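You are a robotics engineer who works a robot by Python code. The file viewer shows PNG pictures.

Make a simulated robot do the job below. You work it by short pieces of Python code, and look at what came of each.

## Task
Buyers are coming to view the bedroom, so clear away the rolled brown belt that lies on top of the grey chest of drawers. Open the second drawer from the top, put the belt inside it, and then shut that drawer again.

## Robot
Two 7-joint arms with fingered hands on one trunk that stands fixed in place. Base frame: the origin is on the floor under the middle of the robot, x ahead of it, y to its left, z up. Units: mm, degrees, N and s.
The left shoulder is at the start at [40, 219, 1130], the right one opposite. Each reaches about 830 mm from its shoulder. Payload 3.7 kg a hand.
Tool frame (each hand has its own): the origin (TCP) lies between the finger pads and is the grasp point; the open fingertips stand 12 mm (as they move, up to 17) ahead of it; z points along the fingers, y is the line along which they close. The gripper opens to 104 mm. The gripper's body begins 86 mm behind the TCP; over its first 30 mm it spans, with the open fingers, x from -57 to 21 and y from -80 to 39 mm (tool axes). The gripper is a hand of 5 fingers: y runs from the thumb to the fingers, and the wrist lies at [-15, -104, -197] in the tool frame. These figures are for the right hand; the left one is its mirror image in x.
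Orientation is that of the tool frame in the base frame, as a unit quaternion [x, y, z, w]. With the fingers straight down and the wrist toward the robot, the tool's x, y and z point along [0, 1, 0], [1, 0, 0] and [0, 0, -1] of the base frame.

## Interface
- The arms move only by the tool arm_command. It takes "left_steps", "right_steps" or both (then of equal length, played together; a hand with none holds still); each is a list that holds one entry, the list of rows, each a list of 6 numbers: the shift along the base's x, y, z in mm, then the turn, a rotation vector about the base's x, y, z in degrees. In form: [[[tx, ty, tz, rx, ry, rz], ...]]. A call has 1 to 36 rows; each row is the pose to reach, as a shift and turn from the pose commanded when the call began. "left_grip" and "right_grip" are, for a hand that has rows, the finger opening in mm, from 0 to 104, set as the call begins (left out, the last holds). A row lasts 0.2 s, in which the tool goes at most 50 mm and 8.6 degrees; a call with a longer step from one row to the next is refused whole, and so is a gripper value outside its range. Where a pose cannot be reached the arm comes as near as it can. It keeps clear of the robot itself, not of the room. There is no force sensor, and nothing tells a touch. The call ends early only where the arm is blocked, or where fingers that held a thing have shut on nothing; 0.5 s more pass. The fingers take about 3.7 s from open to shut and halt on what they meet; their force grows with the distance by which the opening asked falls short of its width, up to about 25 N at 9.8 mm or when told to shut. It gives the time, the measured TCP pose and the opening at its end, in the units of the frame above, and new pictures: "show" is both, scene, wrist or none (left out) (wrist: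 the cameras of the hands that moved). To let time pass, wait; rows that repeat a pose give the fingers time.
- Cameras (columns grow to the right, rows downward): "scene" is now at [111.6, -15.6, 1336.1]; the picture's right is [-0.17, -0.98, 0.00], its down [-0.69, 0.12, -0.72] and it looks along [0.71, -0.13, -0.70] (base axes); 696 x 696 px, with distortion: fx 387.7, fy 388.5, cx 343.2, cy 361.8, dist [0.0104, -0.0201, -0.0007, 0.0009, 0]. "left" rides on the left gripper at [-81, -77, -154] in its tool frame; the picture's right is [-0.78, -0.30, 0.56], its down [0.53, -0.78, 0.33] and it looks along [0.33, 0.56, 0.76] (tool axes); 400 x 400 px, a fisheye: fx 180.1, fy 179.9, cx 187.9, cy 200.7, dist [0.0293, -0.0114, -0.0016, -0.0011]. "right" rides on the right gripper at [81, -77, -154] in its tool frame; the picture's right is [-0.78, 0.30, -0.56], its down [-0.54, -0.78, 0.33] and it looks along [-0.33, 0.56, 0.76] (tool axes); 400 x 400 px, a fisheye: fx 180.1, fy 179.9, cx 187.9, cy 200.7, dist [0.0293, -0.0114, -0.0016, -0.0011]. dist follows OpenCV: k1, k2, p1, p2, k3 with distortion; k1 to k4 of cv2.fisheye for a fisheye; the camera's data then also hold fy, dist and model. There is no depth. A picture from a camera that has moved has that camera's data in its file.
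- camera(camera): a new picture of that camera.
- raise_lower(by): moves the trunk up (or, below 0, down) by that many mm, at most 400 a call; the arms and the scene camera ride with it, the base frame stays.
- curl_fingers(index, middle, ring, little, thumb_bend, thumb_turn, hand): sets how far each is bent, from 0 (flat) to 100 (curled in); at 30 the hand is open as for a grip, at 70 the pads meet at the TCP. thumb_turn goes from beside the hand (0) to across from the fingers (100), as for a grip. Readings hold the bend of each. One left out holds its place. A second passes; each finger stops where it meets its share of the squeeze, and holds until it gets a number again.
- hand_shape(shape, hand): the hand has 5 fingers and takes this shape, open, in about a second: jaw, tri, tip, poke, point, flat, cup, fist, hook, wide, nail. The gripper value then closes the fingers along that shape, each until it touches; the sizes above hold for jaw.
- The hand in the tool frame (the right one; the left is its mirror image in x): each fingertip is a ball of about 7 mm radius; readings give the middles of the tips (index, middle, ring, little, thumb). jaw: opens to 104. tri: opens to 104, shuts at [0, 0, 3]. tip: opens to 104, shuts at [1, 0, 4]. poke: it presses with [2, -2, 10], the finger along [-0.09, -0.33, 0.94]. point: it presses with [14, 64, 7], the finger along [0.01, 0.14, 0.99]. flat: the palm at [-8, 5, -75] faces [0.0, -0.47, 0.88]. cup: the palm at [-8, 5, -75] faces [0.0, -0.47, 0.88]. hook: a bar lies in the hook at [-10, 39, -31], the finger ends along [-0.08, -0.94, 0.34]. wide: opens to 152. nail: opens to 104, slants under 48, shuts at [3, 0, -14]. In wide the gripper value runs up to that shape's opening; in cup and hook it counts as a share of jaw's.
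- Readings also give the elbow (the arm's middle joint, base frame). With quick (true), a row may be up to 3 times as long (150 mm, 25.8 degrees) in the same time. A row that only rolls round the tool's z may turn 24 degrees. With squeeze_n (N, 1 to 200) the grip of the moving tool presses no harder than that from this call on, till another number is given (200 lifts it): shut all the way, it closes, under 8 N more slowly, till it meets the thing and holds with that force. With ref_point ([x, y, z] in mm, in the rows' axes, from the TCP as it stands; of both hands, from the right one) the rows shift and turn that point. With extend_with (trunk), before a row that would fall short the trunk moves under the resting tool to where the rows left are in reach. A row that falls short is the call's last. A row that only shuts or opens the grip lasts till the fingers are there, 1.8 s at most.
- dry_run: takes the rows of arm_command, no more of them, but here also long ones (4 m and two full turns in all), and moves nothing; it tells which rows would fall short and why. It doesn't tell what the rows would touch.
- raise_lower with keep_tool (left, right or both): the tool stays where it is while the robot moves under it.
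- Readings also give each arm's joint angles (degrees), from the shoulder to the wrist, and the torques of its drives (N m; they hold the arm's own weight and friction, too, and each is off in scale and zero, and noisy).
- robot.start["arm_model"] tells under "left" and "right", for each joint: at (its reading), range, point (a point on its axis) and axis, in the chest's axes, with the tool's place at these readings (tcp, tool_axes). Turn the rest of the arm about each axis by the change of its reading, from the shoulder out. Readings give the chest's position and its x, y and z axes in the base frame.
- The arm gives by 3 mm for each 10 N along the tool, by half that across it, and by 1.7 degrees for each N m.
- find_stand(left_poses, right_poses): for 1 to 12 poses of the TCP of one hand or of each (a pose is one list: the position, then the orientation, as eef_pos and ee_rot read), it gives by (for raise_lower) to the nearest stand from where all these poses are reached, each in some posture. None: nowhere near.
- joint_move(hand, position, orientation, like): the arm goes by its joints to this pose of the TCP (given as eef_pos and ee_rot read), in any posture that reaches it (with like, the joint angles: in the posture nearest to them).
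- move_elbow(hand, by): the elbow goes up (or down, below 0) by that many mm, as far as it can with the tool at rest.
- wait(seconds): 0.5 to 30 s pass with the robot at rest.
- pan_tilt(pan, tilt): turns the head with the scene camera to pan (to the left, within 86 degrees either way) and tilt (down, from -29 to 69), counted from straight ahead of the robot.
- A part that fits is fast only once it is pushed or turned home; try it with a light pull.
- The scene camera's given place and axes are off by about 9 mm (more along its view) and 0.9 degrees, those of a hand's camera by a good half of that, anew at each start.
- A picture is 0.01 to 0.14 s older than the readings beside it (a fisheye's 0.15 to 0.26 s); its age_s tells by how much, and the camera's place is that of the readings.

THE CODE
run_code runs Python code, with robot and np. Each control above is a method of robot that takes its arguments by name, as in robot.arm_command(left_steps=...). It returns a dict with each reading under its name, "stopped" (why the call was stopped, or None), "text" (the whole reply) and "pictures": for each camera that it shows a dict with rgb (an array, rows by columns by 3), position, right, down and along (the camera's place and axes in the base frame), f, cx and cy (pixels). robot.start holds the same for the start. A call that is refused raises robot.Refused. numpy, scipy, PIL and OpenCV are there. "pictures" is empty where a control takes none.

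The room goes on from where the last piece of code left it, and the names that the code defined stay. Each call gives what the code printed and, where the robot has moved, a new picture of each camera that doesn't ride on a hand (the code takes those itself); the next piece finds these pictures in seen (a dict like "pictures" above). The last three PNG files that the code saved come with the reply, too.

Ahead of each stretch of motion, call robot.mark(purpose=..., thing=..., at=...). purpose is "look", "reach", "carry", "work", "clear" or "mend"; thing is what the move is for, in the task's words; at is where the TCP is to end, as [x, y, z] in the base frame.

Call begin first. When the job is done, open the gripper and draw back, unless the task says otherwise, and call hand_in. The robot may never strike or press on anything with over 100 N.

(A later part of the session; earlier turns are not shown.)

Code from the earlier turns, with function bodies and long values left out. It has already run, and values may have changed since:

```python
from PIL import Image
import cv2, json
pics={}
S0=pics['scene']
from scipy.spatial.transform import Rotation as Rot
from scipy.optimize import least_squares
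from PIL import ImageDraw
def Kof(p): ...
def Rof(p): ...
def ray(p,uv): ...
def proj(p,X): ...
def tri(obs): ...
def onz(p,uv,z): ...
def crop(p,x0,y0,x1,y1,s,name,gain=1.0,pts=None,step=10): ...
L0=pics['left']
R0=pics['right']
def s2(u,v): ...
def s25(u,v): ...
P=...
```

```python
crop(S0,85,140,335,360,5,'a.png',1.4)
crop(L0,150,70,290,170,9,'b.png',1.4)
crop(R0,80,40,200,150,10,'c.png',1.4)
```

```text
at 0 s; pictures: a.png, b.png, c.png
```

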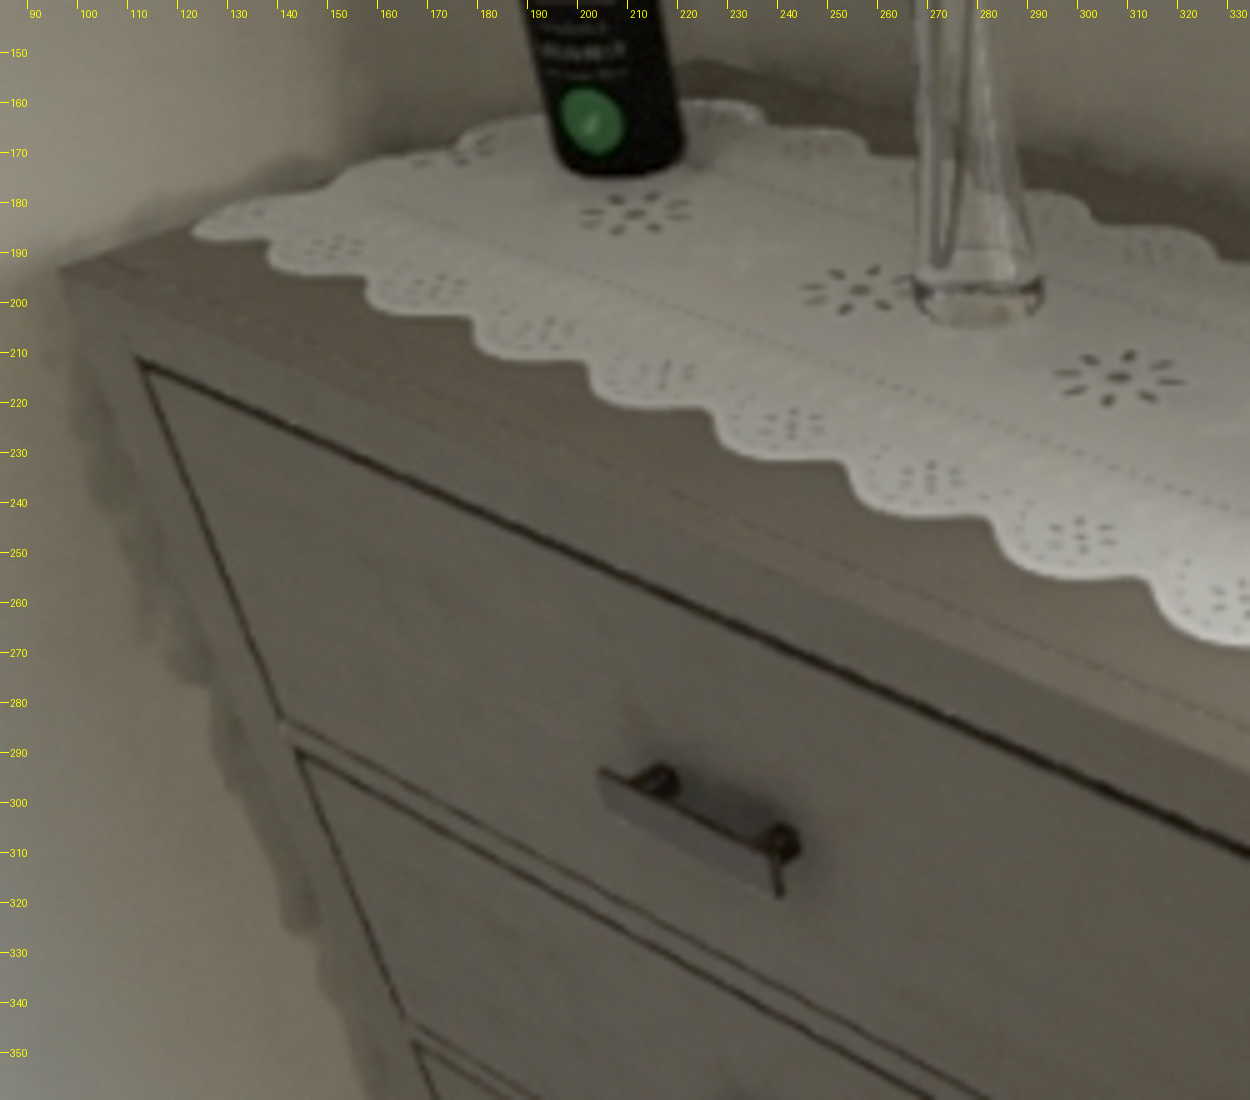

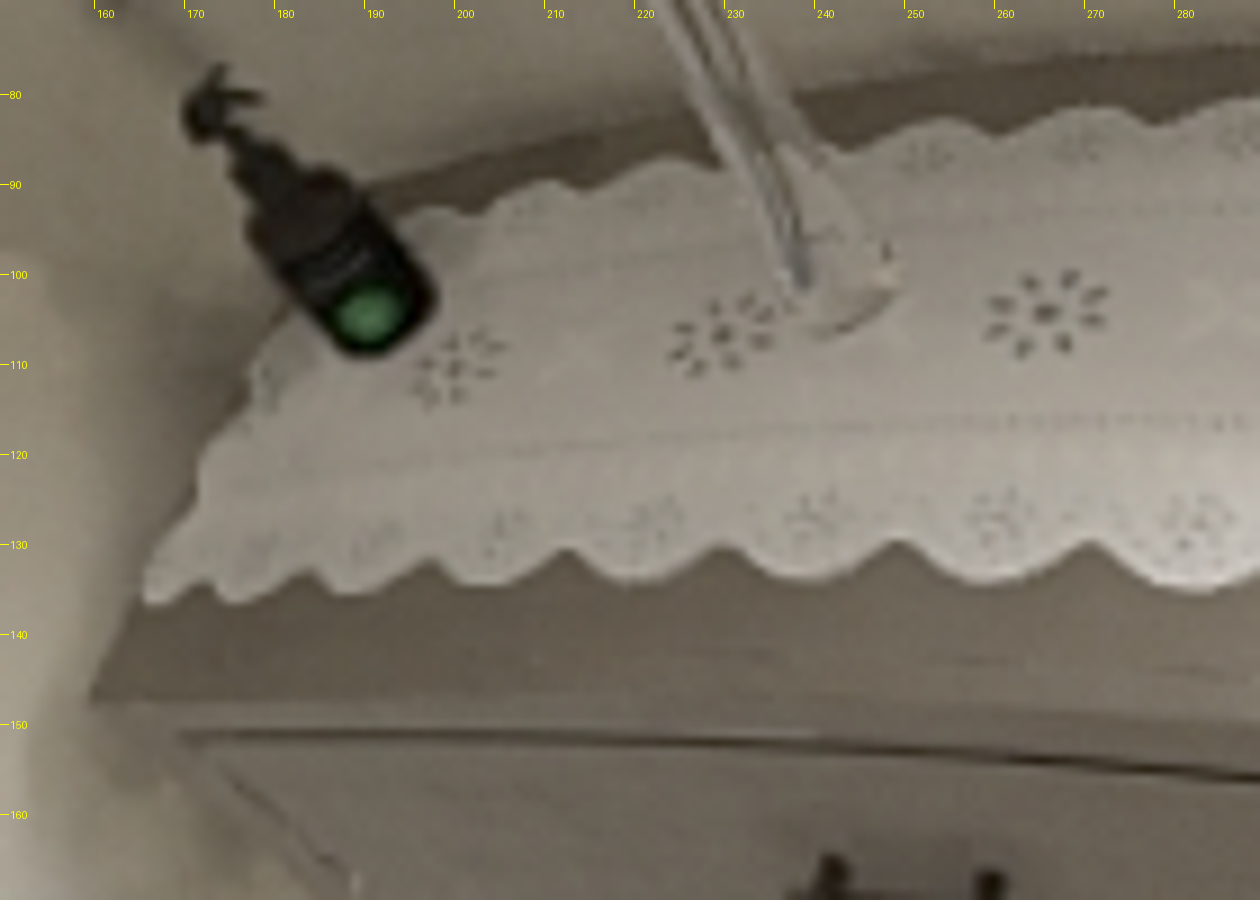

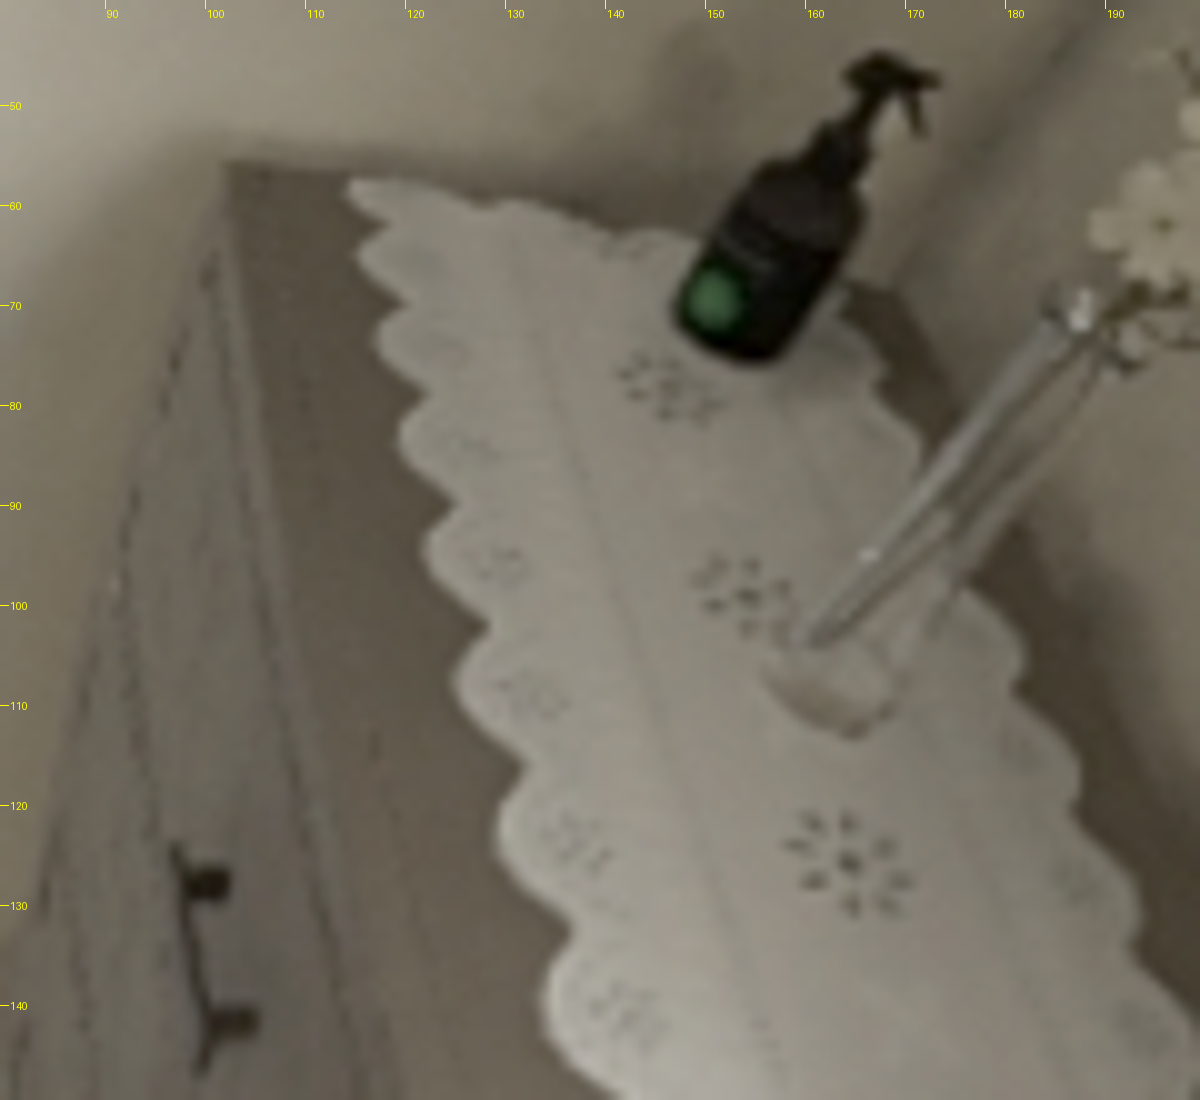

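```python
def cc(x0,y0,s): return lambda X,Y:(x0+X/s-.5,y0+Y/s-.5)
Sa=cc(190,275,10);La=cc(225,150,14);Ra=cc(70,110,12)
Sb=cc(340,200,6);Lb=cc(290,65,8);Rb=cc(85,140,9)
Sc=cc(85,140,5);Lc=cc(150,70,9);Rc=cc(80,40,10)
S0['cam']='s';L0['cam']='l';R0['cam']='r'
def corr(p,c):
    q=dict(p); M=Rof(p); M2=M@Rot.from_rotvec(np.radians(c[3:])).as_matrix()
    q['position']=np.array(p['position'])+M@c[:3]; q['right'],q['down'],q['along']=M2.T; return q
par=dict(ox=478,oy=-149,yaw=46,H=1040,W=640,D=310,
 f1u=150,fw=170,f2u=275,f3u=400,f4u=520,g1u=30,g1w=80,g2u=90,g2w=80,g3u=30,g3w=250,
 gu=550,gw=200,gz=1070,du=30,d1t=1015,d1b=860,d2t=845,d2b=680,d3t=665,
 ps=32,pw=-8,hw=-20,hl=48,hh=10,h1=940,h2=760,h3=580,h4=400,zb=20,
 b1u=130,b1w=180,b1z=1075,b2z=1042)
def CF(v,u,w,z):
    a=np.radians(v['yaw']); return np.array([v['ox']+u*np.cos(a)+w*np.sin(a),v['oy']+u*np.sin(a)-w*np.cos(a),z])
OBS=[]
def add(expr,*obs,sig=0.5):
    code=compile(expr,'e','eval')
    for p,uv in obs: OBS.append((expr,code,p,np.array(uv),sig))
add('0,0,H',(S0,Sb(357,730)),(L0,Lb(590,767)),(R0,Rb(507,735)),sig=.7)
add('W,0,H',(S0,Sc(58,271)),(L0,Lc(89,700)),(R0,Rc(224,161)),sig=.7)
add('0,D,H',(S0,Sb(922,158)),(L0,Lb(468,95)),sig=1)
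add('W,D,H',(S0,Sc(703,59)),(R0,Rc(890,290)),sig=1)
add('f1u,fw,H+1',(S0,Sb(174,215)),(L0,Lb(139,318)),(R0,Rb(833,178)),sig=.3)
add('f2u,fw,H+1',(S0,Sc(1119,377)),(L0,Lc(1047,313)),(R0,Rc(850,863)),sig=.3)
add('f3u,fw,H+1',(S0,Sc(860,290)),(L0,Lc(723,335)),(R0,Rc(750,597)),sig=.3)
add('f4u,fw,H+1',(S0,Sc(635,214)),(L0,Lc(455,369)),(R0,Rc(669,388)),sig=.3)
add('g1u,g1w,H+1',(S0,Sb(414,532)),(L0,Lb(507,560)),(R0,Rb(705,594)),sig=.3)
add('g2u,g2w,H+1',(S0,Sb(179,441)),(L0,Lb(318,532)),(R0,Rb(637,384)),sig=.4)
add('g3u,g3w,H+1',(S0,Sb(754,214)),(L0,Lb(437,181)),sig=.6)
add('gu,gw,gz',(S0,Sc(592,121)),(L0,Lc(368,315)),(R0,Rc(714,298)),sig=.4)
add('du,0,d1t',(S0,Sb(205,767)),(L0,Lb(472,796)),(R0,Rb(437,630)),sig=.6)
add('W-du,0,d1t',(S0,Sc(139,361)),(L0,Lc(180,738)),(R0,Rc(214,255)),sig=.7)
add('du,0,d1b',(S0,Sb(164,1235)))
add('du,0,d2t',(S0,Sb(160,1274)),(L0,Lb(389,1019)))
add('W-du,0,d1b',(S0,Sc(281,716)))
add('W-du,0,d2t',(S0,Sc(297,752)))
add('W-du,0,d2b',(S0,Sc(405,1019)))
add('W-du,0,d3t',(S0,Sc(414,1042)))
add('du,0,d3t',(S0,s2(722,937)),sig=1)
add('0,0,zb',(S0,s2(724,1156)),(L0,Lb(263,1365)),(R0,Rb(118,1022)),sig=1)
add('W/2+ps,pw,h1',(S0,Sa(265,215)),(L0,La(245,243)),(R0,Ra(370,220)),sig=.8)
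add('W/2-ps,pw,h1',(S0,Sa(508,337)),(L0,La(491,266)),(R0,Ra(402,387)),sig=.8)
add('W/2+ps,pw,h2',(S0,Sa(442,925)),(L0,La(433,545)),(R0,Ra(279,556)),sig=.8)
add('W/2-ps,pw,h2',(S0,Sa(652,1048)),(L0,La(630,577)),(R0,Ra(308,706)),sig=.8)
add('W/2+ps,pw,h3',(L0,La(549,747)),(R0,Ra(224,789)),sig=.8)
add('W/2-ps,pw,h3',(L0,La(712,777)),(R0,Ra(250,920)),sig=.8)
add('W/2+ps,pw,h4',(L0,La(628,888)),(R0,Ra(191,958)),sig=.8)
add('W/2-ps,pw,h4',(L0,La(769,918)),(R0,Ra(215,1075)),sig=.8)
add('W/2+hl,hw,h1+hh',(S0,Sa(148,190)),(L0,La(172,270)),(R0,Ra(330,173)))
add('W/2-hl,hw,h1+hh',(S0,Sa(497,358)),(L0,La(526,301)))
add('W/2-hl,hw,h1-hh',(S0,Sa(511,445)),(L0,La(540,347)),(R0,Ra(359,449)))
add('W/2+hl,hw,h2+hh',(S0,Sa(349,906)),(L0,La(378,570)),(R0,Ra(247,522)))
add('W/2-hl,hw,h2-hh',(S0,Sa(657,1147)),(L0,La(660,634)),(R0,Ra(281,754)))
def tipsworld(r,h):
    return np.array(r[h+'_eef_pos'])+Rot.from_quat(r[h+'_ee_rot']).apply(r[h+'_fingertips'])
FIX=[]
def solve(verbose=True):
    global V,CC
    keys=list(par)
    def un(x): return dict(zip(keys,x[:len(keys)])),dict(zip('slr',x[len(keys):].reshape(3,6)))
    def f(x,show=False):
        v,c=un(x); res=[]; cache={}
        def cp(p):
            if id(p) not in cache: cache[id(p)]=corr(p,c[p['cam']])
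            return cache[id(p)]
        for e,code,p,uv,sig in OBS:
            d=proj(cp(p),CF(v,*eval(code,{},v)))[0]-uv; res+=list(d/sig)
            if show and np.abs(d).max()>1.6*sig: print('  ',e,p['cam'],d)
        for X,p,uv,sig in FIX:
            d=proj(cp(p),X)[0]-uv; res+=list(d/sig)
            if show: print('  fix',p['cam'],d)
        res+=list(c['s']/[5,5,8,.55,.55,.55])+list(c['l']/[3,3,4,.32,.32,.32])+list(c['r']/[3,3,4,.32,.32,.32])
        return np.array(res)
    s=least_squares(f,np.r_[[par[k] for k in keys],np.zeros(18)],loss='soft_l1')
    V,CC=un(s.x); sd=np.sqrt(np.diag(np.linalg.pinv(s.jac.T@s.jac)))
    if verbose:
        f(s.x,True); print('cost',s.cost)
        print({k:(round(float(V[k]),1),round(float(e),1)) for k,e in zip(keys,sd)}); print({k:np.round(v,2).tolist() for k,v in CC.items()})
solve()
print('handle2',CF(V,V['W']/2,V['hw'],V['h2']))
tw=tipsworld(robot.start,'right')
print(proj(S0,tw),proj(corr(S0,CC['s']),tw))
crop(S0,415,80,545,180,9,'a.png',1.6,pts=proj(corr(S0,CC['s']),tw))
crop(R0,145,170,245,310,8,'b.png',1.6,pts=proj(corr(R0,CC['r']),tw))
crop(L0,135,170,235,310,8,'c.png',1.6,pts=proj(corr(L0,CC['l']),tipsworld(robot.start,'left')))
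```

```text
code5:77: RuntimeWarning: invalid value encountered in sqrt
  V,CC=un(s.x); sd=np.sqrt(np.diag(np.linalg.pinv(s.jac.T@s.jac)))
   W,0,H l [0.4 1.2]
   du,0,d1t r [-0.4  1.3]
   W/2+hl,hw,h2+hh r [-0.1 -0.9]
cost 30.100315627959766
{'ox': (475.3, 4.9), 'oy': (-150.2, 4.1), 'yaw': (45.4, 0.3), 'H': (1034.7, 8.1), 'W': (669.9, 12.9), 'D': (332.2, 6.8), 'f1u': (154.2, 3.1), 'fw': (171.9, 3.4), 'f2u': (282.9, 5.5), 'f3u': (410.8, 7.9), 'f4u': (538.3, 10.3), 'g1u': (25.5, 1.1), 'g1w': (71.5, 1.6), 'g2u': (90.4, 2.0), 'g2w': (72.7, 1.7), 'g3u': (23.6, 1.6), 'g3w': (268.6, 5.5), 'gu': (582.6, 12.6), 'gw': (194.5, 5.6), 'gz': (1057.7, 8.3), 'du': (35.1, 1.2), 'd1t': (1009.0, 8.6), 'd1b': (846.3, 11.6), 'd2t': (828.2, 11.9), 'd2b': (665.4, 15.0), 'd3t': (649.7, 15.3), 'ps': (31.1, 0.9), 'pw': (-2.1, 0.9), 'hw': (-15.1, 0.7), 'hl': (43.7, 1.0), 'hh': (9.1, 0.7), 'h1': (921.9, 10.2), 'h2': (738.6, 13.6), 'h3': (550.1, 17.9), 'h4': (362.2, 22.1), 'zb': (56.7, 29.9), 'b1u': (265.4, nan), 'b1w': (65.6, nan), 'b1z': (970.7, 0.0), 'b2z': (1009.6, 0.0)}
{'s': [-4.69, -0.15, -1.57, -0.23, 0.51, -0.98], 'l': [-0.86, -1.01, -2.84, 0.01, 0.2, -0.45], 'r': [-0.48, 1.64, 4.04, -0.19, 0.13, -0.05]}
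handle2 [699.8  98.8 738.6]
[[429.9 107.9]
 [448.9 109.6]
 [470.  103.8]
 [494.4  75.7]
 [506.  152.2]] [[436.2 109.2]
 [455.  111.3]
 [476.  106.1]
 [500.9  78.7]
 [512.6 155.6]]
at 0 s; pictures: a.png, b.png, c.png
```

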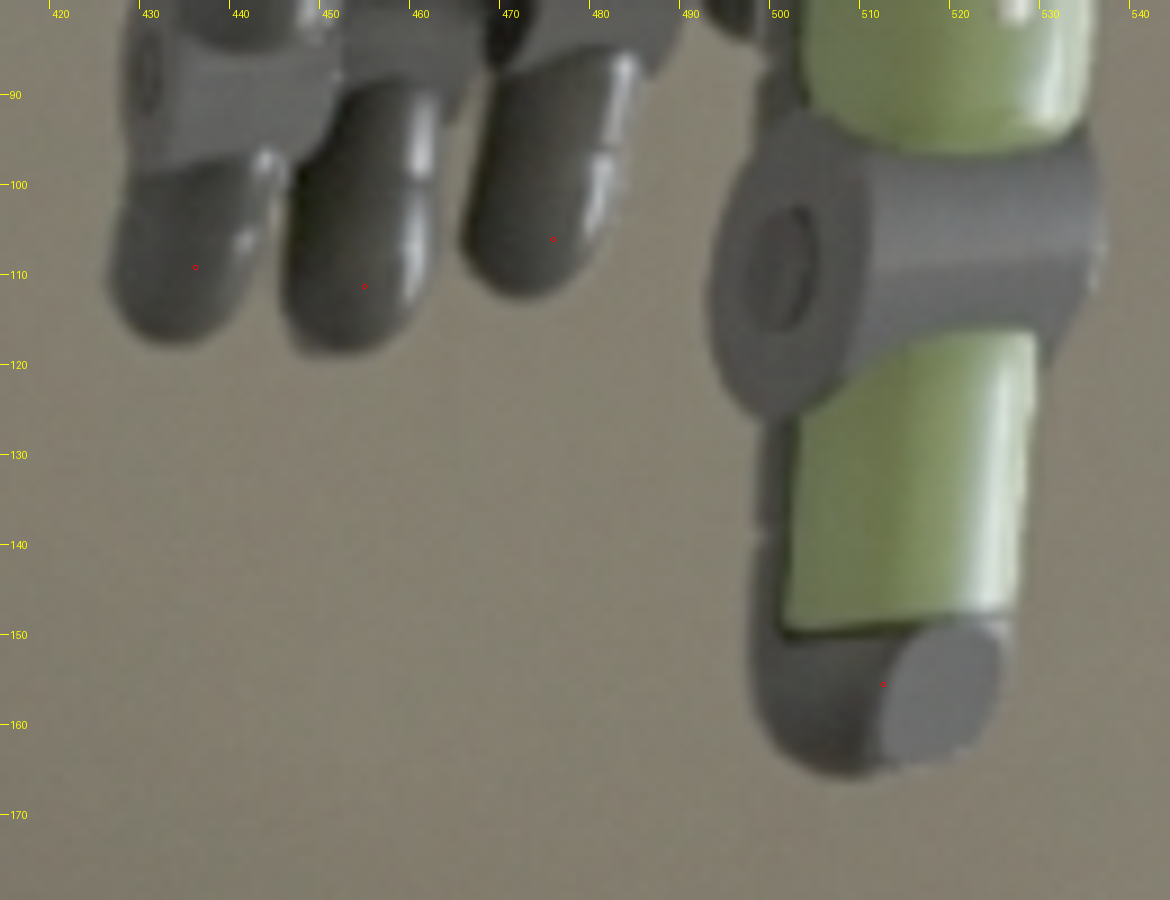

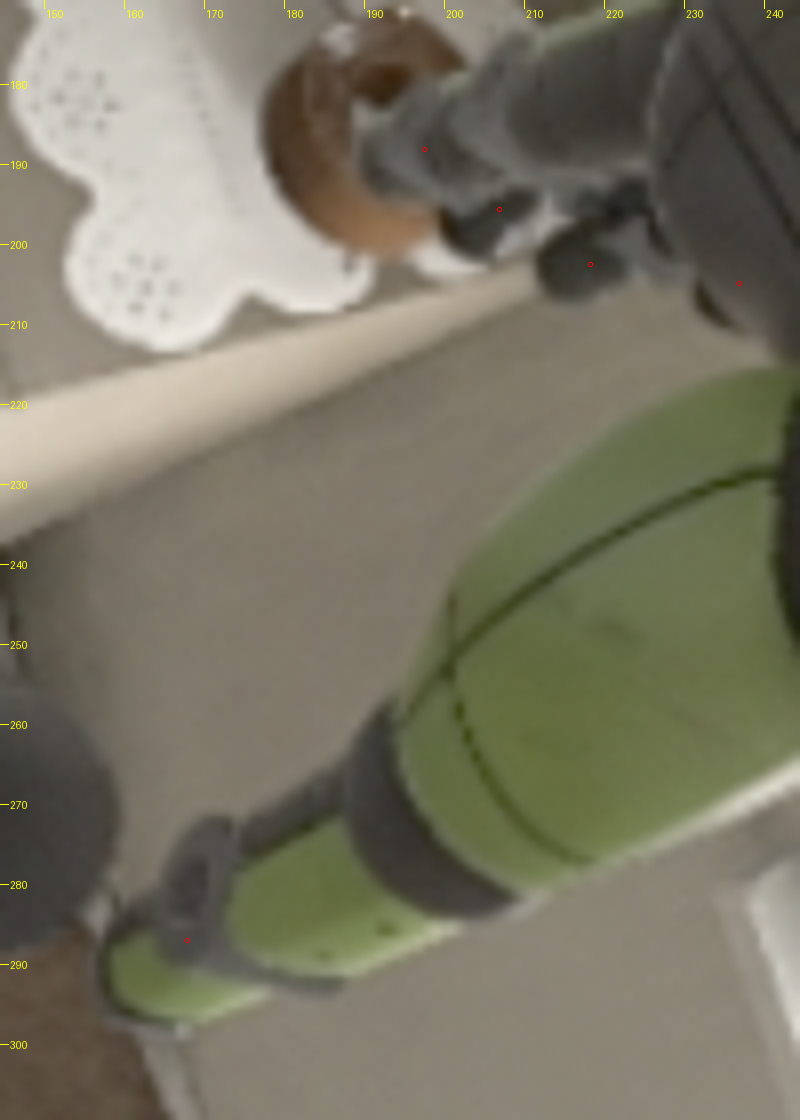

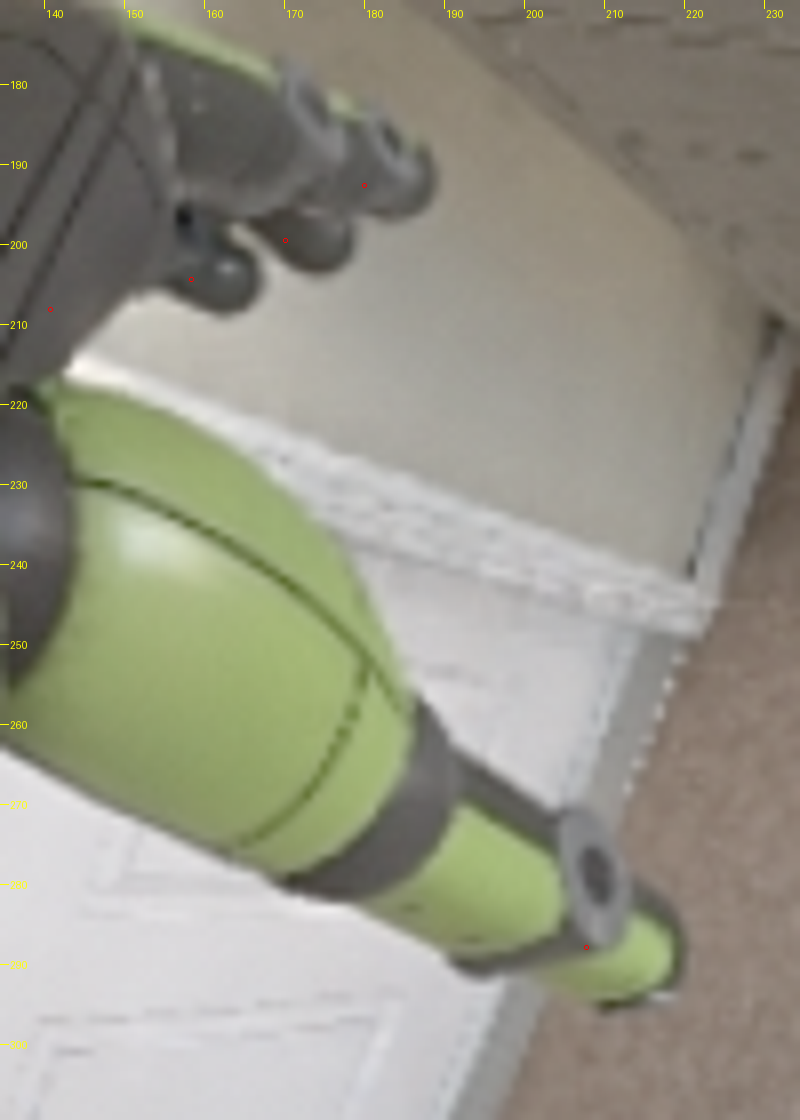

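```python
Sd=cc(415,80,9)
FIX=[(tw[0],S0,np.array(Sd(177,272)),1.5),(tw[1],S0,np.array(Sd(352,286)),1.5),(tw[2],S0,np.array(Sd(531,228)),1.5),(tw[4],S0,np.array(Sd(868,672)),2.5)]
add('b1u,b1w,b1z',(S0,Sb(286,101)),(L0,Lb(195,221)),(R0,Rb(947,191)),sig=.6)
add('b1u,b1w,b2z',(S0,Sb(277,214)),(L0,Lb(200,290)),(R0,Rb(894,239)),sig=.6)
solve()
def toC(X):
    a=np.radians(V['yaw']); d=np.array(X,float)-[V['ox'],V['oy'],0]
    return np.stack([d[...,0]*np.cos(a)+d[...,1]*np.sin(a),d[...,0]*np.sin(a)-d[...,1]*np.cos(a),d[...,2]],-1)
def C(p): return corr(p,CC[p['cam']])
# belt rim fit
top_s=[Sb(353,205),Sb(400,245),Sb(460,263),Sb(520,268),Sb(600,260),Sb(660,236),Sb(676,205),Sb(640,158),Sb(570,128),Sb(500,120),Sb(430,126),Sb(375,158)]
bot_s=[Sb(345,320),Sb(390,362),Sb(450,386),Sb(520,393),Sb(590,381),Sb(635,355)]
top_l=[Lb(284,245),Lb(305,205),Lb(365,188),Lb(430,198),Lb(485,240),Lb(503,290),Lb(480,330),Lb(420,345),Lb(350,335),Lb(300,295)]
bot_l=[Lb(310,360),Lb(360,397),Lb(425,409),Lb(475,395)]
def fb(x):
    r=[]
    for p,l,z in [(S0,top_s,x[3]),(S0,bot_s,V['H']+1),(L0,top_l,x[3]),(L0,bot_l,V['H']+1)]:
        for uv in l: r.append(np.linalg.norm(onz(C(p),uv,z)[:2]-x[:2])-x[2])
    return r
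s=least_squares(fb,[645,-220,41,1070]); print('belt',s.x,np.array(fb(s.x)),toC([s.x[0],s.x[1],0]))
print('buckle',CF(V,V['b1u'],V['b1w'],V['b1z']))
print('vase',toC(onz(C(S0),Sc(978,305),V['H'])),onz(C(S0),Sc(978,305),V['H']))
a=np.radians(V['yaw']); U=np.array([np.cos(a),np.sin(a),0]); Wd=np.array([np.sin(a),-np.cos(a),0]); Z=np.array([0,0,1.])
def ori(y,z):
    z=np.array(z,float);z/=np.linalg.norm(z);y=np.array(y,float);y=y-z*(y@z);y/=np.linalg.norm(y)
    return Rot.from_matrix(np.array([np.cross(y,z),y,z]).T)
Hn=CF(V,V['W']/2,V['hw'],V['h2']);print(Hn)
def pose(p,R): return [float(t) for t in list(p)+list(R.as_quat())]
belt=np.array([s.x[0],s.x[1],V['H']+20])
rp=[pose(belt+[0,0,80],ori([1,0,0],-Z)),pose(belt,ori([1,0,0],-Z)),pose(CF(V,190,-85,700),ori(U,-Z))]
for nm,R in [('fingers up',ori(Z,Wd)),('fingers up pitched',ori(Z,Wd-0.3*Z)),('palm up',ori(-Z,Wd))]:
    lp=[pose(Hn,R),pose(Hn-200*Wd,R)]
    print(nm,robot.find_stand(left_poses=lp)['text'])
    print(nm,robot.find_stand(left_poses=lp,right_poses=rp)['text'])
```

```text
W,0,H l [0.4 1.2]
   du,0,d1t r [-0.4  1.4]
   W/2+hl,hw,h2+hh r [-0.1 -0.9]
  fix s [ 0.3 -0.9]
  fix s [-0.4 -0.3]
  fix s [0.7 0.9]
  fix s [-0.7  0.7]
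cost 31.098708980282897
{'ox': (475.2, 4.3), 'oy': (-151.7, 2.0), 'yaw': (45.3, 0.3), 'H': (1033.7, 4.1), 'W': (672.2, 9.5), 'D': (333.4, 5.2), 'f1u': (154.7, 2.3), 'fw': (172.5, 2.4), 'f2u': (283.9, 4.0), 'f3u': (412.2, 5.7), 'f4u': (540.2, 7.5), 'g1u': (25.6, 1.1), 'g1w': (71.8, 1.3), 'g2u': (90.8, 1.6), 'g2w': (72.9, 1.4), 'g3u': (23.7, 1.5), 'g3w': (269.6, 4.3), 'gu': (584.4, 9.9), 'gw': (195.0, 4.9), 'gz': (1056.9, 4.7), 'du': (35.2, 1.1), 'd1t': (1007.8, 4.6), 'd1b': (844.7, 6.9), 'd2t': (826.4, 7.2), 'd2b': (663.1, 9.6), 'd3t': (647.3, 9.8), 'ps': (31.3, 0.9), 'pw': (-2.1, 0.9), 'hw': (-15.2, 0.7), 'hl': (43.8, 0.9), 'hh': (9.1, 0.7), 'h1': (920.5, 5.8), 'h2': (736.5, 8.4), 'h3': (547.2, 11.7), 'h4': (358.6, 14.8), 'zb': (52.2, 22.5), 'b1u': (130.1, 2.2), 'b1w': (186.1, 3.3), 'b1z': (1068.3, 3.9), 'b2z': (1036.1, 4.3)}
{'s': [-3.89, 0.59, -2.36, -0.23, 0.55, -0.93], 'l': [-0.63, -1.25, -3.24, 0.04, 0.22, -0.4], 'r': [0.18, 2.36, 3.72, -0.24, 0.17, -0.01]}
belt [ 639.9 -233.2   41.  1067.9] [ 0.6  1.4  0.2 -1.6 -2.8 -1.   0.2  1.4  2.8  1.5  0.1 -3.6 -2.  -1.9
 -0.7 -0.9 -1.5 -0.9 -1.2 -1.4 -1.5  1.   0.1  0.4  1.9  3.   5.9  2.5
 -2.2 -0.5 -0.1  0.6] [ 57.9 174.5   0. ]
buckle [ 699.  -190.  1068.3]
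vase [ 368.   191.1 1033.7] [ 869.8  -24.5 1033.7]
[700.7  97.9 736.5]
fingers up by: -300.0
fingers up by: None
fingers up pitched by: -300.0
fingers up pitched by: None
palm up by: -300.0
palm up by: -100.0
at 0 s; pictures: scene
```

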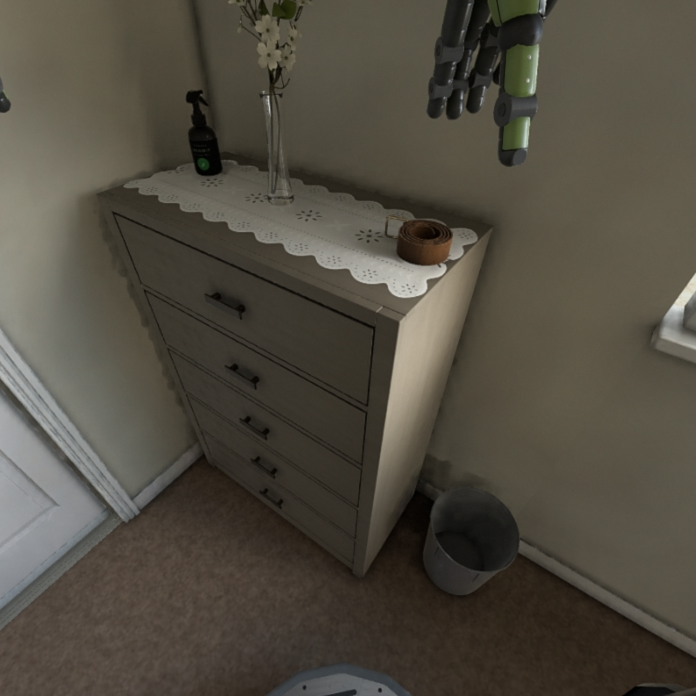

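```python
AM=robot.start['arm_model']
def fk(h,q,cz=1130.4):
    m=AM[h]; R=np.eye(3); t=np.zeros(3); pts=[]
    for i in range(7):
        p=np.array(m['point'][i]); ax=np.array(m['axis'][i]); ax/=np.linalg.norm(ax)
        pts.append(R@p+t)
        Ri=cv2.Rodrigues(ax*np.radians(q[i]-m['at'][i]))[0]
        t=R@(p-Ri@p)+t; R=R@Ri
    off=np.array([1.9,-0.8,cz])
    return R@np.array(m['tcp'])+t+off, R@np.array(m['tool_axes']).T, np.array(pts)+off
def ik(h,p,R,cz,q0,wc=0.02):
    rg=np.array(AM[h]['range']); mid=rg.mean(1); half=(rg[:,1]-rg[:,0])/2; M=R.as_matrix()
    def f(q):
        P,Rm,_=fk(h,q,cz)
        return np.r_[P-p,cv2.Rodrigues(Rm@M.T)[0].ravel()*300,wc*100*((q-mid)/half)**3]
    s=least_squares(f,np.clip(q0,rg[:,0]+.1,rg[:,1]-.1),bounds=(rg[:,0],rg[:,1]),max_nfev=80)
    return s.x,np.linalg.norm(s.fun[:6]),fk(h,s.x,cz)[2],np.min(np.minimum(s.x-rg[:,0],rg[:,1]-s.x))
print(fk('left',AM['left']['at']))
rng=np.random.default_rng(0)
def allik(h,p,R,cz,n=8):
    rg=np.array(AM[h]['range']); out=[]
    for i in range(n):
        q0=np.array(AM[h]['at']) if i==0 else rng.uniform(rg[:,0],rg[:,1])
        q,e,pts,m=ik(h,p,R,cz,q0)
        if e<2 and not any(np.abs(q-o[0]).max()<15 for o in out): out.append((q,pts[3],round(m)))
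    return out
for nm,R,cz in [('fingers up',ori(Z,Wd),830),('fingers up p15',ori(Z,Wd-.27*Z),900),('palm up',ori(-Z,Wd),1000)]:
    for d in (0,200):
        print(nm,d)
        for o in allik('left',Hn-d*Wd,R,cz): print('   ',*o)
for cz in (1030,980):
  for nm,p,R in [('belt x',belt,ori([1,0,0],-Z)),('belt w',belt,ori(Wd,-Z)),('drawer',CF(V,190,-85,700),ori(U,-Z))]:
    print(nm,cz)
    for o in allik('right',p,R,cz,5): print('   ',*o)
```

```text
(array([ 446.8,  202. , 1273.9]), array([[-0.,  1.,  0.],
       [ 1.,  0., -0.],
       [-0.,  0., -1.]]), array([[  40.4,  149.6, 1131.1],
       [  40.4,  218.2, 1131.1],
       [  80.3,  283.1, 1188.1],
       [ 183.8,  420.2, 1330.2],
       [ 240.3,  364.2, 1383.6],
       [ 342. ,  217. , 1470.9],
       [ 375.2,  217. , 1427.1]]))
fingers up 0
    [ 49.2  17.4 -34.   51.2   0.6  46.4  46.2] [283.1 302.6 643.8] 40
    [ 62.6  26.6 -73.5  51.2  47.5  53.2  26.3] [302.6 343.1 701.6] 49
    [  66.2   27.3  -82.3   51.3 -123.9  -56.  -156.4] [307.8 346.1 716.1] 16
    [  64.8  -21.2   78.8   51.2   58.9  -86.1 -109.7] [316.2 121.8 705.6] 2
fingers up 200
    [ 38.2  59.1 -54.2  87.6  44.3  52.8  27.2] [159.1 482.  699. ] 56
    [  40.7   59.9  -58.2   87.6 -133.2  -54.  -154.3] [161.7 484.3 706.2] 18
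    [ 22.3   6.7  24.6  87.6 118.3 -63.  -83.5] [176.9 263.7 547.3] 30
    [ 22.   47.  -23.7  87.6  15.1  44.4  46.5] [141.  444.5 631.6] 56
    [ 17.4  26.1   3.3  87.6 -29.9  47.5  78.3] [144.7 358.7 565.4] 49
fingers up p15 0
    [ 53.7  27.1 -57.4  54.7  18.3  37.9  41.1] [280.6 347.6 737.8] 50
    [  41.3    2.     5.9   54.7  110.9  -51.4 -100.1] [264.8 231.6 676.1] 25
    [  66.2   30.6  -87.2   54.7 -126.9  -45.3 -154.2] [300.  362.6 787.8] 18
fingers up p15 200
    [ 38.   62.  -58.6  87.6  37.7  44.4  31.6] [149.7 490.3 778.2] 56
    [ 17.6  12.6  20.7  87.6 110.8 -62.1 -79.9] [151.7 294.4 613. ] 36
    [ 14.   28.6   3.5  87.5 -45.1  47.3  88.4] [127.2 371.  635.9] 52
palm up 0
    [ 50.1  23.6 -43.1  65.8  68.1 -47.4 151.8] [277.2 332.7 822.3] 20
    [ 41.7   7.7 -11.1  65.8  46.5 -63.7 139.2] [264.8 256.9 779. ] 31
palm up 200
    [ 32.5  60.9 -44.3  98.9  87.1 -36.6 151.6] [142.1 488.4 868. ] 20
    [ 58.6  67.  -80.   98.9 -80.5  22.8 -30. ] [163.5 502.6 930. ] 45
    [ 101.7  -11.3  137.8   98.9  124.4   82.9 -144.6] [ 350.5  169.1 1050.2] 9
    [ 107.2   56.4 -147.    98.9 -136.2   -9.1   45.2] [ 221.8  476.2 1039.7] 0
belt x 1030
    [ 115.6   32.8  -93.4   62.4  -94.1   77.2 -149.6] [ 290.9 -375.3 1149.7] 22
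    [111.2  32.7 -84.6  62.4  79.7 -81.1  29.8] [ 298.4 -374.8 1133.2] 34
    [ 98.7 -23.   58.3  62.4 121.9  94.  149. ] [ 334.  -111.9 1086.7] 0
    [-64.6 147.   87.1  62.7  85.5 -77.3  30.5] [ 290.9 -376.1 1148.7] 0
belt w 1030
    [ 120.7   19.6 -107.6   53.9  -98.9   92.  -107.2] [ 305.7 -308.8 1181.5] 23
    [ 132.3  -23.   138.8   53.8 -156.5  -61.6   34.2] [ 270.1 -108.4 1219.7] 0
    [ 118.1   20.2 -101.6   53.8   76.   -94.7   72.2] [ 310.6 -311.5 1170.8] 20
drawer 1030
    [  84.7   14.8 -107.8   78.5 -111.    36.6 -148.2] [ 350.2 -282.5  996.1] 24
    [ 50.5   9.1 -53.6  78.5  41.3 -67.3   5.4] [ 291.9 -254.3  839.2] 32
belt x 980
    [ 119.8   28.   -92.8   52.6  -91.3   81.3 -155.2] [ 292.  -351.6 1123.7] 17
    [116.3  27.9 -84.7  52.5  82.4 -84.5  24.5] [ 299.  -351.1 1110.9] 30
    [123.5 -21.9 101.7  52.6  84.6  77.8 149.5] [ 294.  -120.  1144.1] 1
    [  99.7  -14.    40.6   52.5  -42.6 -102.1  -21.2] [ 344.3 -156.  1048.3] 9
belt w 980
    [ 123.3   14.6 -106.6   42.3  -97.6   94.8 -115.2] [ 303.9 -281.5 1147.5] 20
    [  97.5   -8.1    7.9   42.2  -37.6 -109.4   29.7] [ 349.5 -178.1 1041.8] 6
drawer 980
    [  89.    16.4 -104.4   82.  -107.1   41.6 -149.7] [ 350.  -291.4  970.8] 22
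    [  43.4   -3.7  -30.2   82.  -153.6   84.2  172. ] [ 270.3 -189.5  763.2] 0
    [ 67.2  15.8 -72.   82.   55.8 -62.1  17.9] [ 329.2 -288.   866.3] 39
at 0 s; pictures: none, as the robot has not moved
```

```python
robot.mark(purpose='reach',thing='handle of the second drawer from the top',at=[float(t) for t in Hn])
r=robot.raise_lower(by=-120); print(r['text']); last=r
def snap(c):
    p=robot.camera(camera=c)['pictures'][c]; p['cam']=c[0]; return p
S1=snap('scene');L1=snap('left');R1=snap('right')
from scipy.spatial.transform import Slerp
from scipy.interpolate import CubicSpline
CMD={h:(np.array(r[h+'_eef_pos']),Rot.from_quat(r[h+'_ee_rot'])) for h in('left','right')}
def rows_of(h,poses):
    p0,R0_=CMD[h]
    return [[float(t) for t in np.r_[p-p0,np.degrees((R*R0_.inv()).as_rotvec())]] for p,R in poses]
def ease(n,k=0.25):
    t=(np.arange(n)+.5)/n; v=np.minimum(1,np.minimum(t,1-t)/k+.15); return np.cumsum(v)/v.sum()
def line(h,p1,R1_,n,via=None):
    p0,R0_=CMD[h]; sl=Slerp([0,1],Rot.concatenate([R0_,R1_])); out=[]
    for t in ease(n):
        t=min(t,1)
        p=p0+(p1-p0)*t if via is None else (1-t)**2*p0+2*t*(1-t)*via+t*t*p1
        out.append((p,sl(t)))
    return out
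RH=ori(-Z,Wd)
path=line('left',Hn-85*Wd+5*U,RH,26)
rows=rows_of('left',path); print(np.array(rows)[-1])
print(robot.dry_run(left_steps=[rows])['text'])
q=np.array(r['left_joint angles'])
for p,R in path[::3]+[path[-1]]:
    q,e,pts,m=ik('left',p,R,1010,q); print(q,round(e,1),toC(pts[3]),toC(pts[5]))
Image.fromarray(L1['rgb']).resize((1000,1000),Image.LANCZOS).save('l0.png')
Image.fromarray(R1['rgb']).resize((1000,1000),Image.LANCZOS).save('r0.png')
```

```text
time: 2.0
left_eef_pos: [448.6, 202.6, 1152.9]
left_ee_rot: [0.707, 0.707, 0.0, 0.0]
left_opening: 103.5
left_shape: jaw
left_bend: [30.0, 30.0, 30.0, 30.0, 30.0, 97.0]
left_fingertips: [[-6.3, 57.9, 2.6], [10.8, 59.0, 3.9], [27.6, 60.4, -0.4], [42.9, 56.9, -18.8], [-0.3, -59.4, 1.7]]
left_joint angles: [145.0, 42.8, -99.7, 91.3, 103.2, -92.4, 47.6]
left_joint torques: [9.57, -2.94, 4.05, -3.12, -0.68, 0.65, 0.2]
left_elbow: [187.1, 421.8, 1211.8]
right_eef_pos: [397.4, -154.1, 1146.6]
right_ee_rot: [0.708, 0.707, 0.0, -0.001]
right_opening: 103.9
right_shape: jaw
right_bend: [30.0, 30.0, 30.0, 30.0, 30.0, 97.0]
right_fingertips: [[5.8, 58.5, 2.0], [-10.8, 59.3, 3.8], [-27.5, 58.3, 0.1], [-42.8, 57.2, -18.4], [-0.2, -59.1, 2.0]]
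right_joint angles: [136.4, 40.2, -81.0, 100.1, -80.1, 103.4, -118.4]
right_joint torques: [8.78, -2.16, 2.77, -2.19, -0.79, -0.46, 0.19]
right_elbow: [215.4, -408.0, 1198.9]
trunk travel left (down, up): [-247.0, 224.0]
chest position: [1.5, -0.2, 1009.8]
chest axes: [[1.0, 0.0, -0.0007], [0.0, 1.0, -0.0001], [0.0007, 0.0001, 1.0]]
head pan, tilt: [-10.0, 44.1]
[ 195.2  -41.3 -416.4 -101.    41.5  101. ]
every row is in reach
left fingertips at the last pose, as now bent (base frame): [[648.0, 164.0, 678.0], [637.0, 151.0, 677.0], [622.0, 142.0, 676.0], [598.0, 144.0, 679.0], [644.0, 160.0, 795.0]]
[137.6  43.6 -90.1  91.5  98.4 -97.1  49.9] 0.0 [ 217.8 -596.2 1190.5] [ 173.6 -351.4 1346.1]
[133.   45.5 -90.2  92.8  98.4 -94.6  59.8] 0.0 [ 229.6 -595.6 1172.3] [ 196.6 -342.6 1317.2]
[123.5  49.  -88.8  94.7  97.6 -89.4  76.5] 0.0 [ 248.7 -596.4 1134.4] [ 235.8 -331.8 1260.5]
[111.   52.5 -84.8  96.   95.7 -82.5  93. ] 0.0 [ 264.  -599.3 1087.7] [ 272.3 -325.6 1193.3]
[ 96.   54.6 -78.1  96.3  92.7 -74.5 108.3] 0.0 [ 272.2 -602.4 1035.8] [ 301.1 -322.7 1119.7]
[ 80.4  54.7 -70.9  95.1  89.2 -64.9 122.6] 0.0 [ 272.  -603.8  984.2] [ 320.3 -320.1 1041.8]
[ 52.7  45.9 -43.1  91.9  76.2 -65.7 134.2] 0.0 [ 247.7 -585.7  882.9] [ 329.5 -315.3  962.1]
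[ 34.7  26.5 -16.4  86.4  59.4 -70.8 137.7] 0.0 [ 180.2 -537.8  786.5] [ 329.6 -306.3  887.5]
[ 30.4  14.   -3.7  82.1  50.  -71.9 136.7] 0.0 [ 132.9 -499.3  755.3] [ 326.6 -298.6  846.6]
[ 30.1  13.1  -3.   81.4  49.5 -71.3 137.1] 0.0 [ 129.1 -496.6  753.5] [ 326.  -297.4  840.9]
at 2 s; pictures: scene, l0.png, r0.png
```

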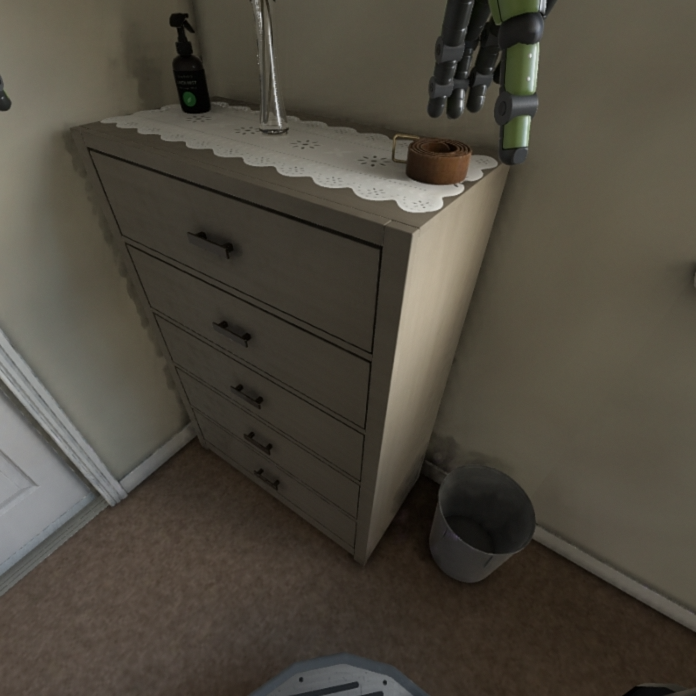

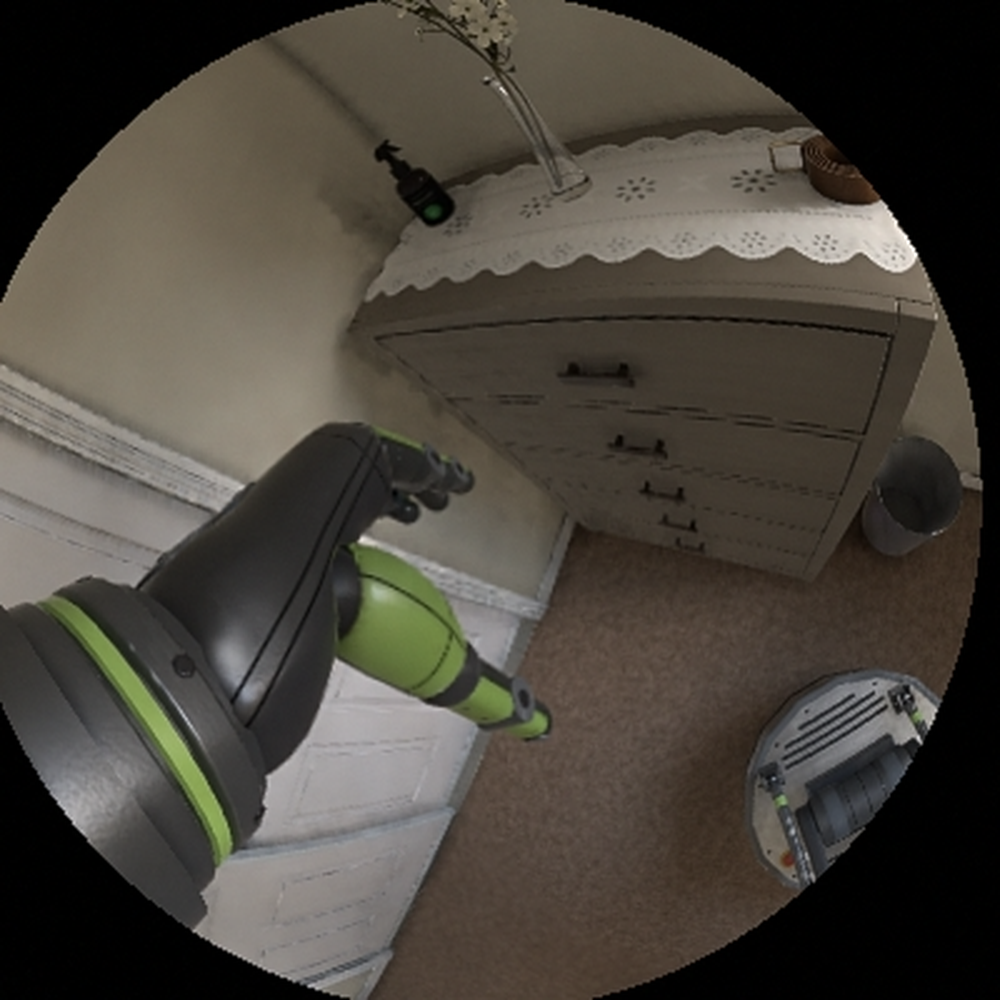

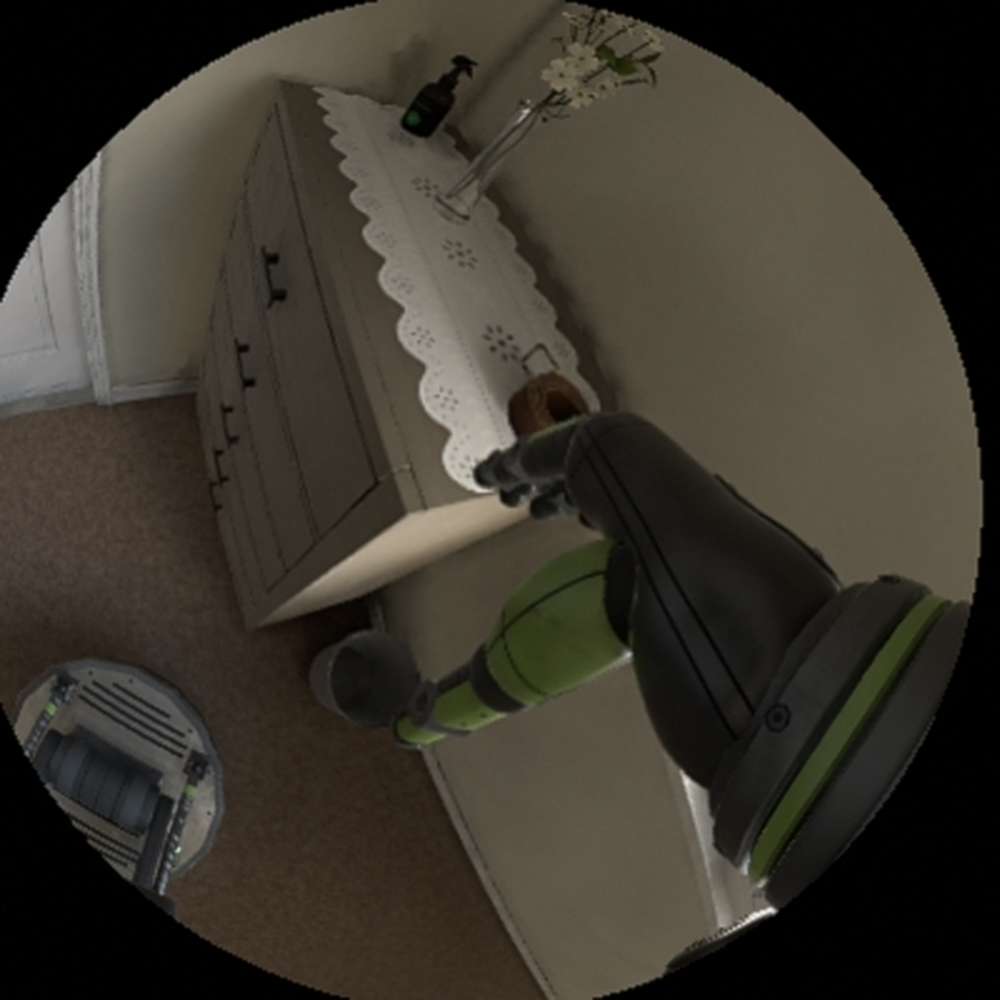

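```python
def go(paths,grips={},**kw):
    global last
    args={h+'_steps':[rows_of(h,p)] for h,p in paths.items()}
    args.update({h+'_grip':g for h,g in grips.items()})
    r=robot.arm_command(**args,**kw); last=r
    for h,p in paths.items():
        CMD[h]=p[-1]
        print(h,'pos',r[h+'_eef_pos'],'err',np.array(r[h+'_eef_pos'])-p[-1][0],'rot err',np.degrees((Rot.from_quat(r[h+'_ee_rot'])*p[-1][1].inv()).as_rotvec()),'open',r[h+'_opening'])
        print('  q',r[h+'_joint angles'],'tau',r[h+'_joint torques'],'elbow',r[h+'_elbow'],'\n  bend',r[h+'_bend'],'tips',r[h+'_fingertips'])
    print('stopped',r['stopped'],'chest',r['chest position'],'t',r['time'])
    return r
def fl(p): return [float(t) for t in p]
robot.mark(purpose='reach',thing='handle of the second drawer from the top',at=fl(Hn))
r=go({'left':line('left',Hn-75*Wd+5*U,RH,23)},{'left':50})
S2=snap('scene');L2=snap('left');R2=snap('right');r2=r
Image.fromarray(L2['rgb']).resize((1000,1000),Image.LANCZOS).save('l0.png')
Image.fromarray(R2['rgb']).resize((1000,1000),Image.LANCZOS).save('r0.png')
```

```text
left pos [650.0, 154.5, 736.5] err [-0.9  0.3 -0. ] rot err [0.  0.2 0.1] open 49.5
  q [82.5, 44.2, -110.4, 80.7, 115.0, -12.4, 150.1] tau [14.88, 0.88, 5.89, 0.31, 0.08, 0.8, 0.15] elbow [275.7, 425.7, 971.4] 
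  bend [51.0, 51.0, 50.0, 50.0, 51.0, 100.0] tips [[-6.2, 31.7, 3.3], [11.6, 31.8, 4.4], [27.4, 33.5, -0.5], [43.0, 35.6, -12.0], [-0.6, -33.3, 2.5]]
stopped None chest [0.9, -0.3, 1009.9] t 7.9
at 8 s; pictures: scene, l0.png, r0.png
```

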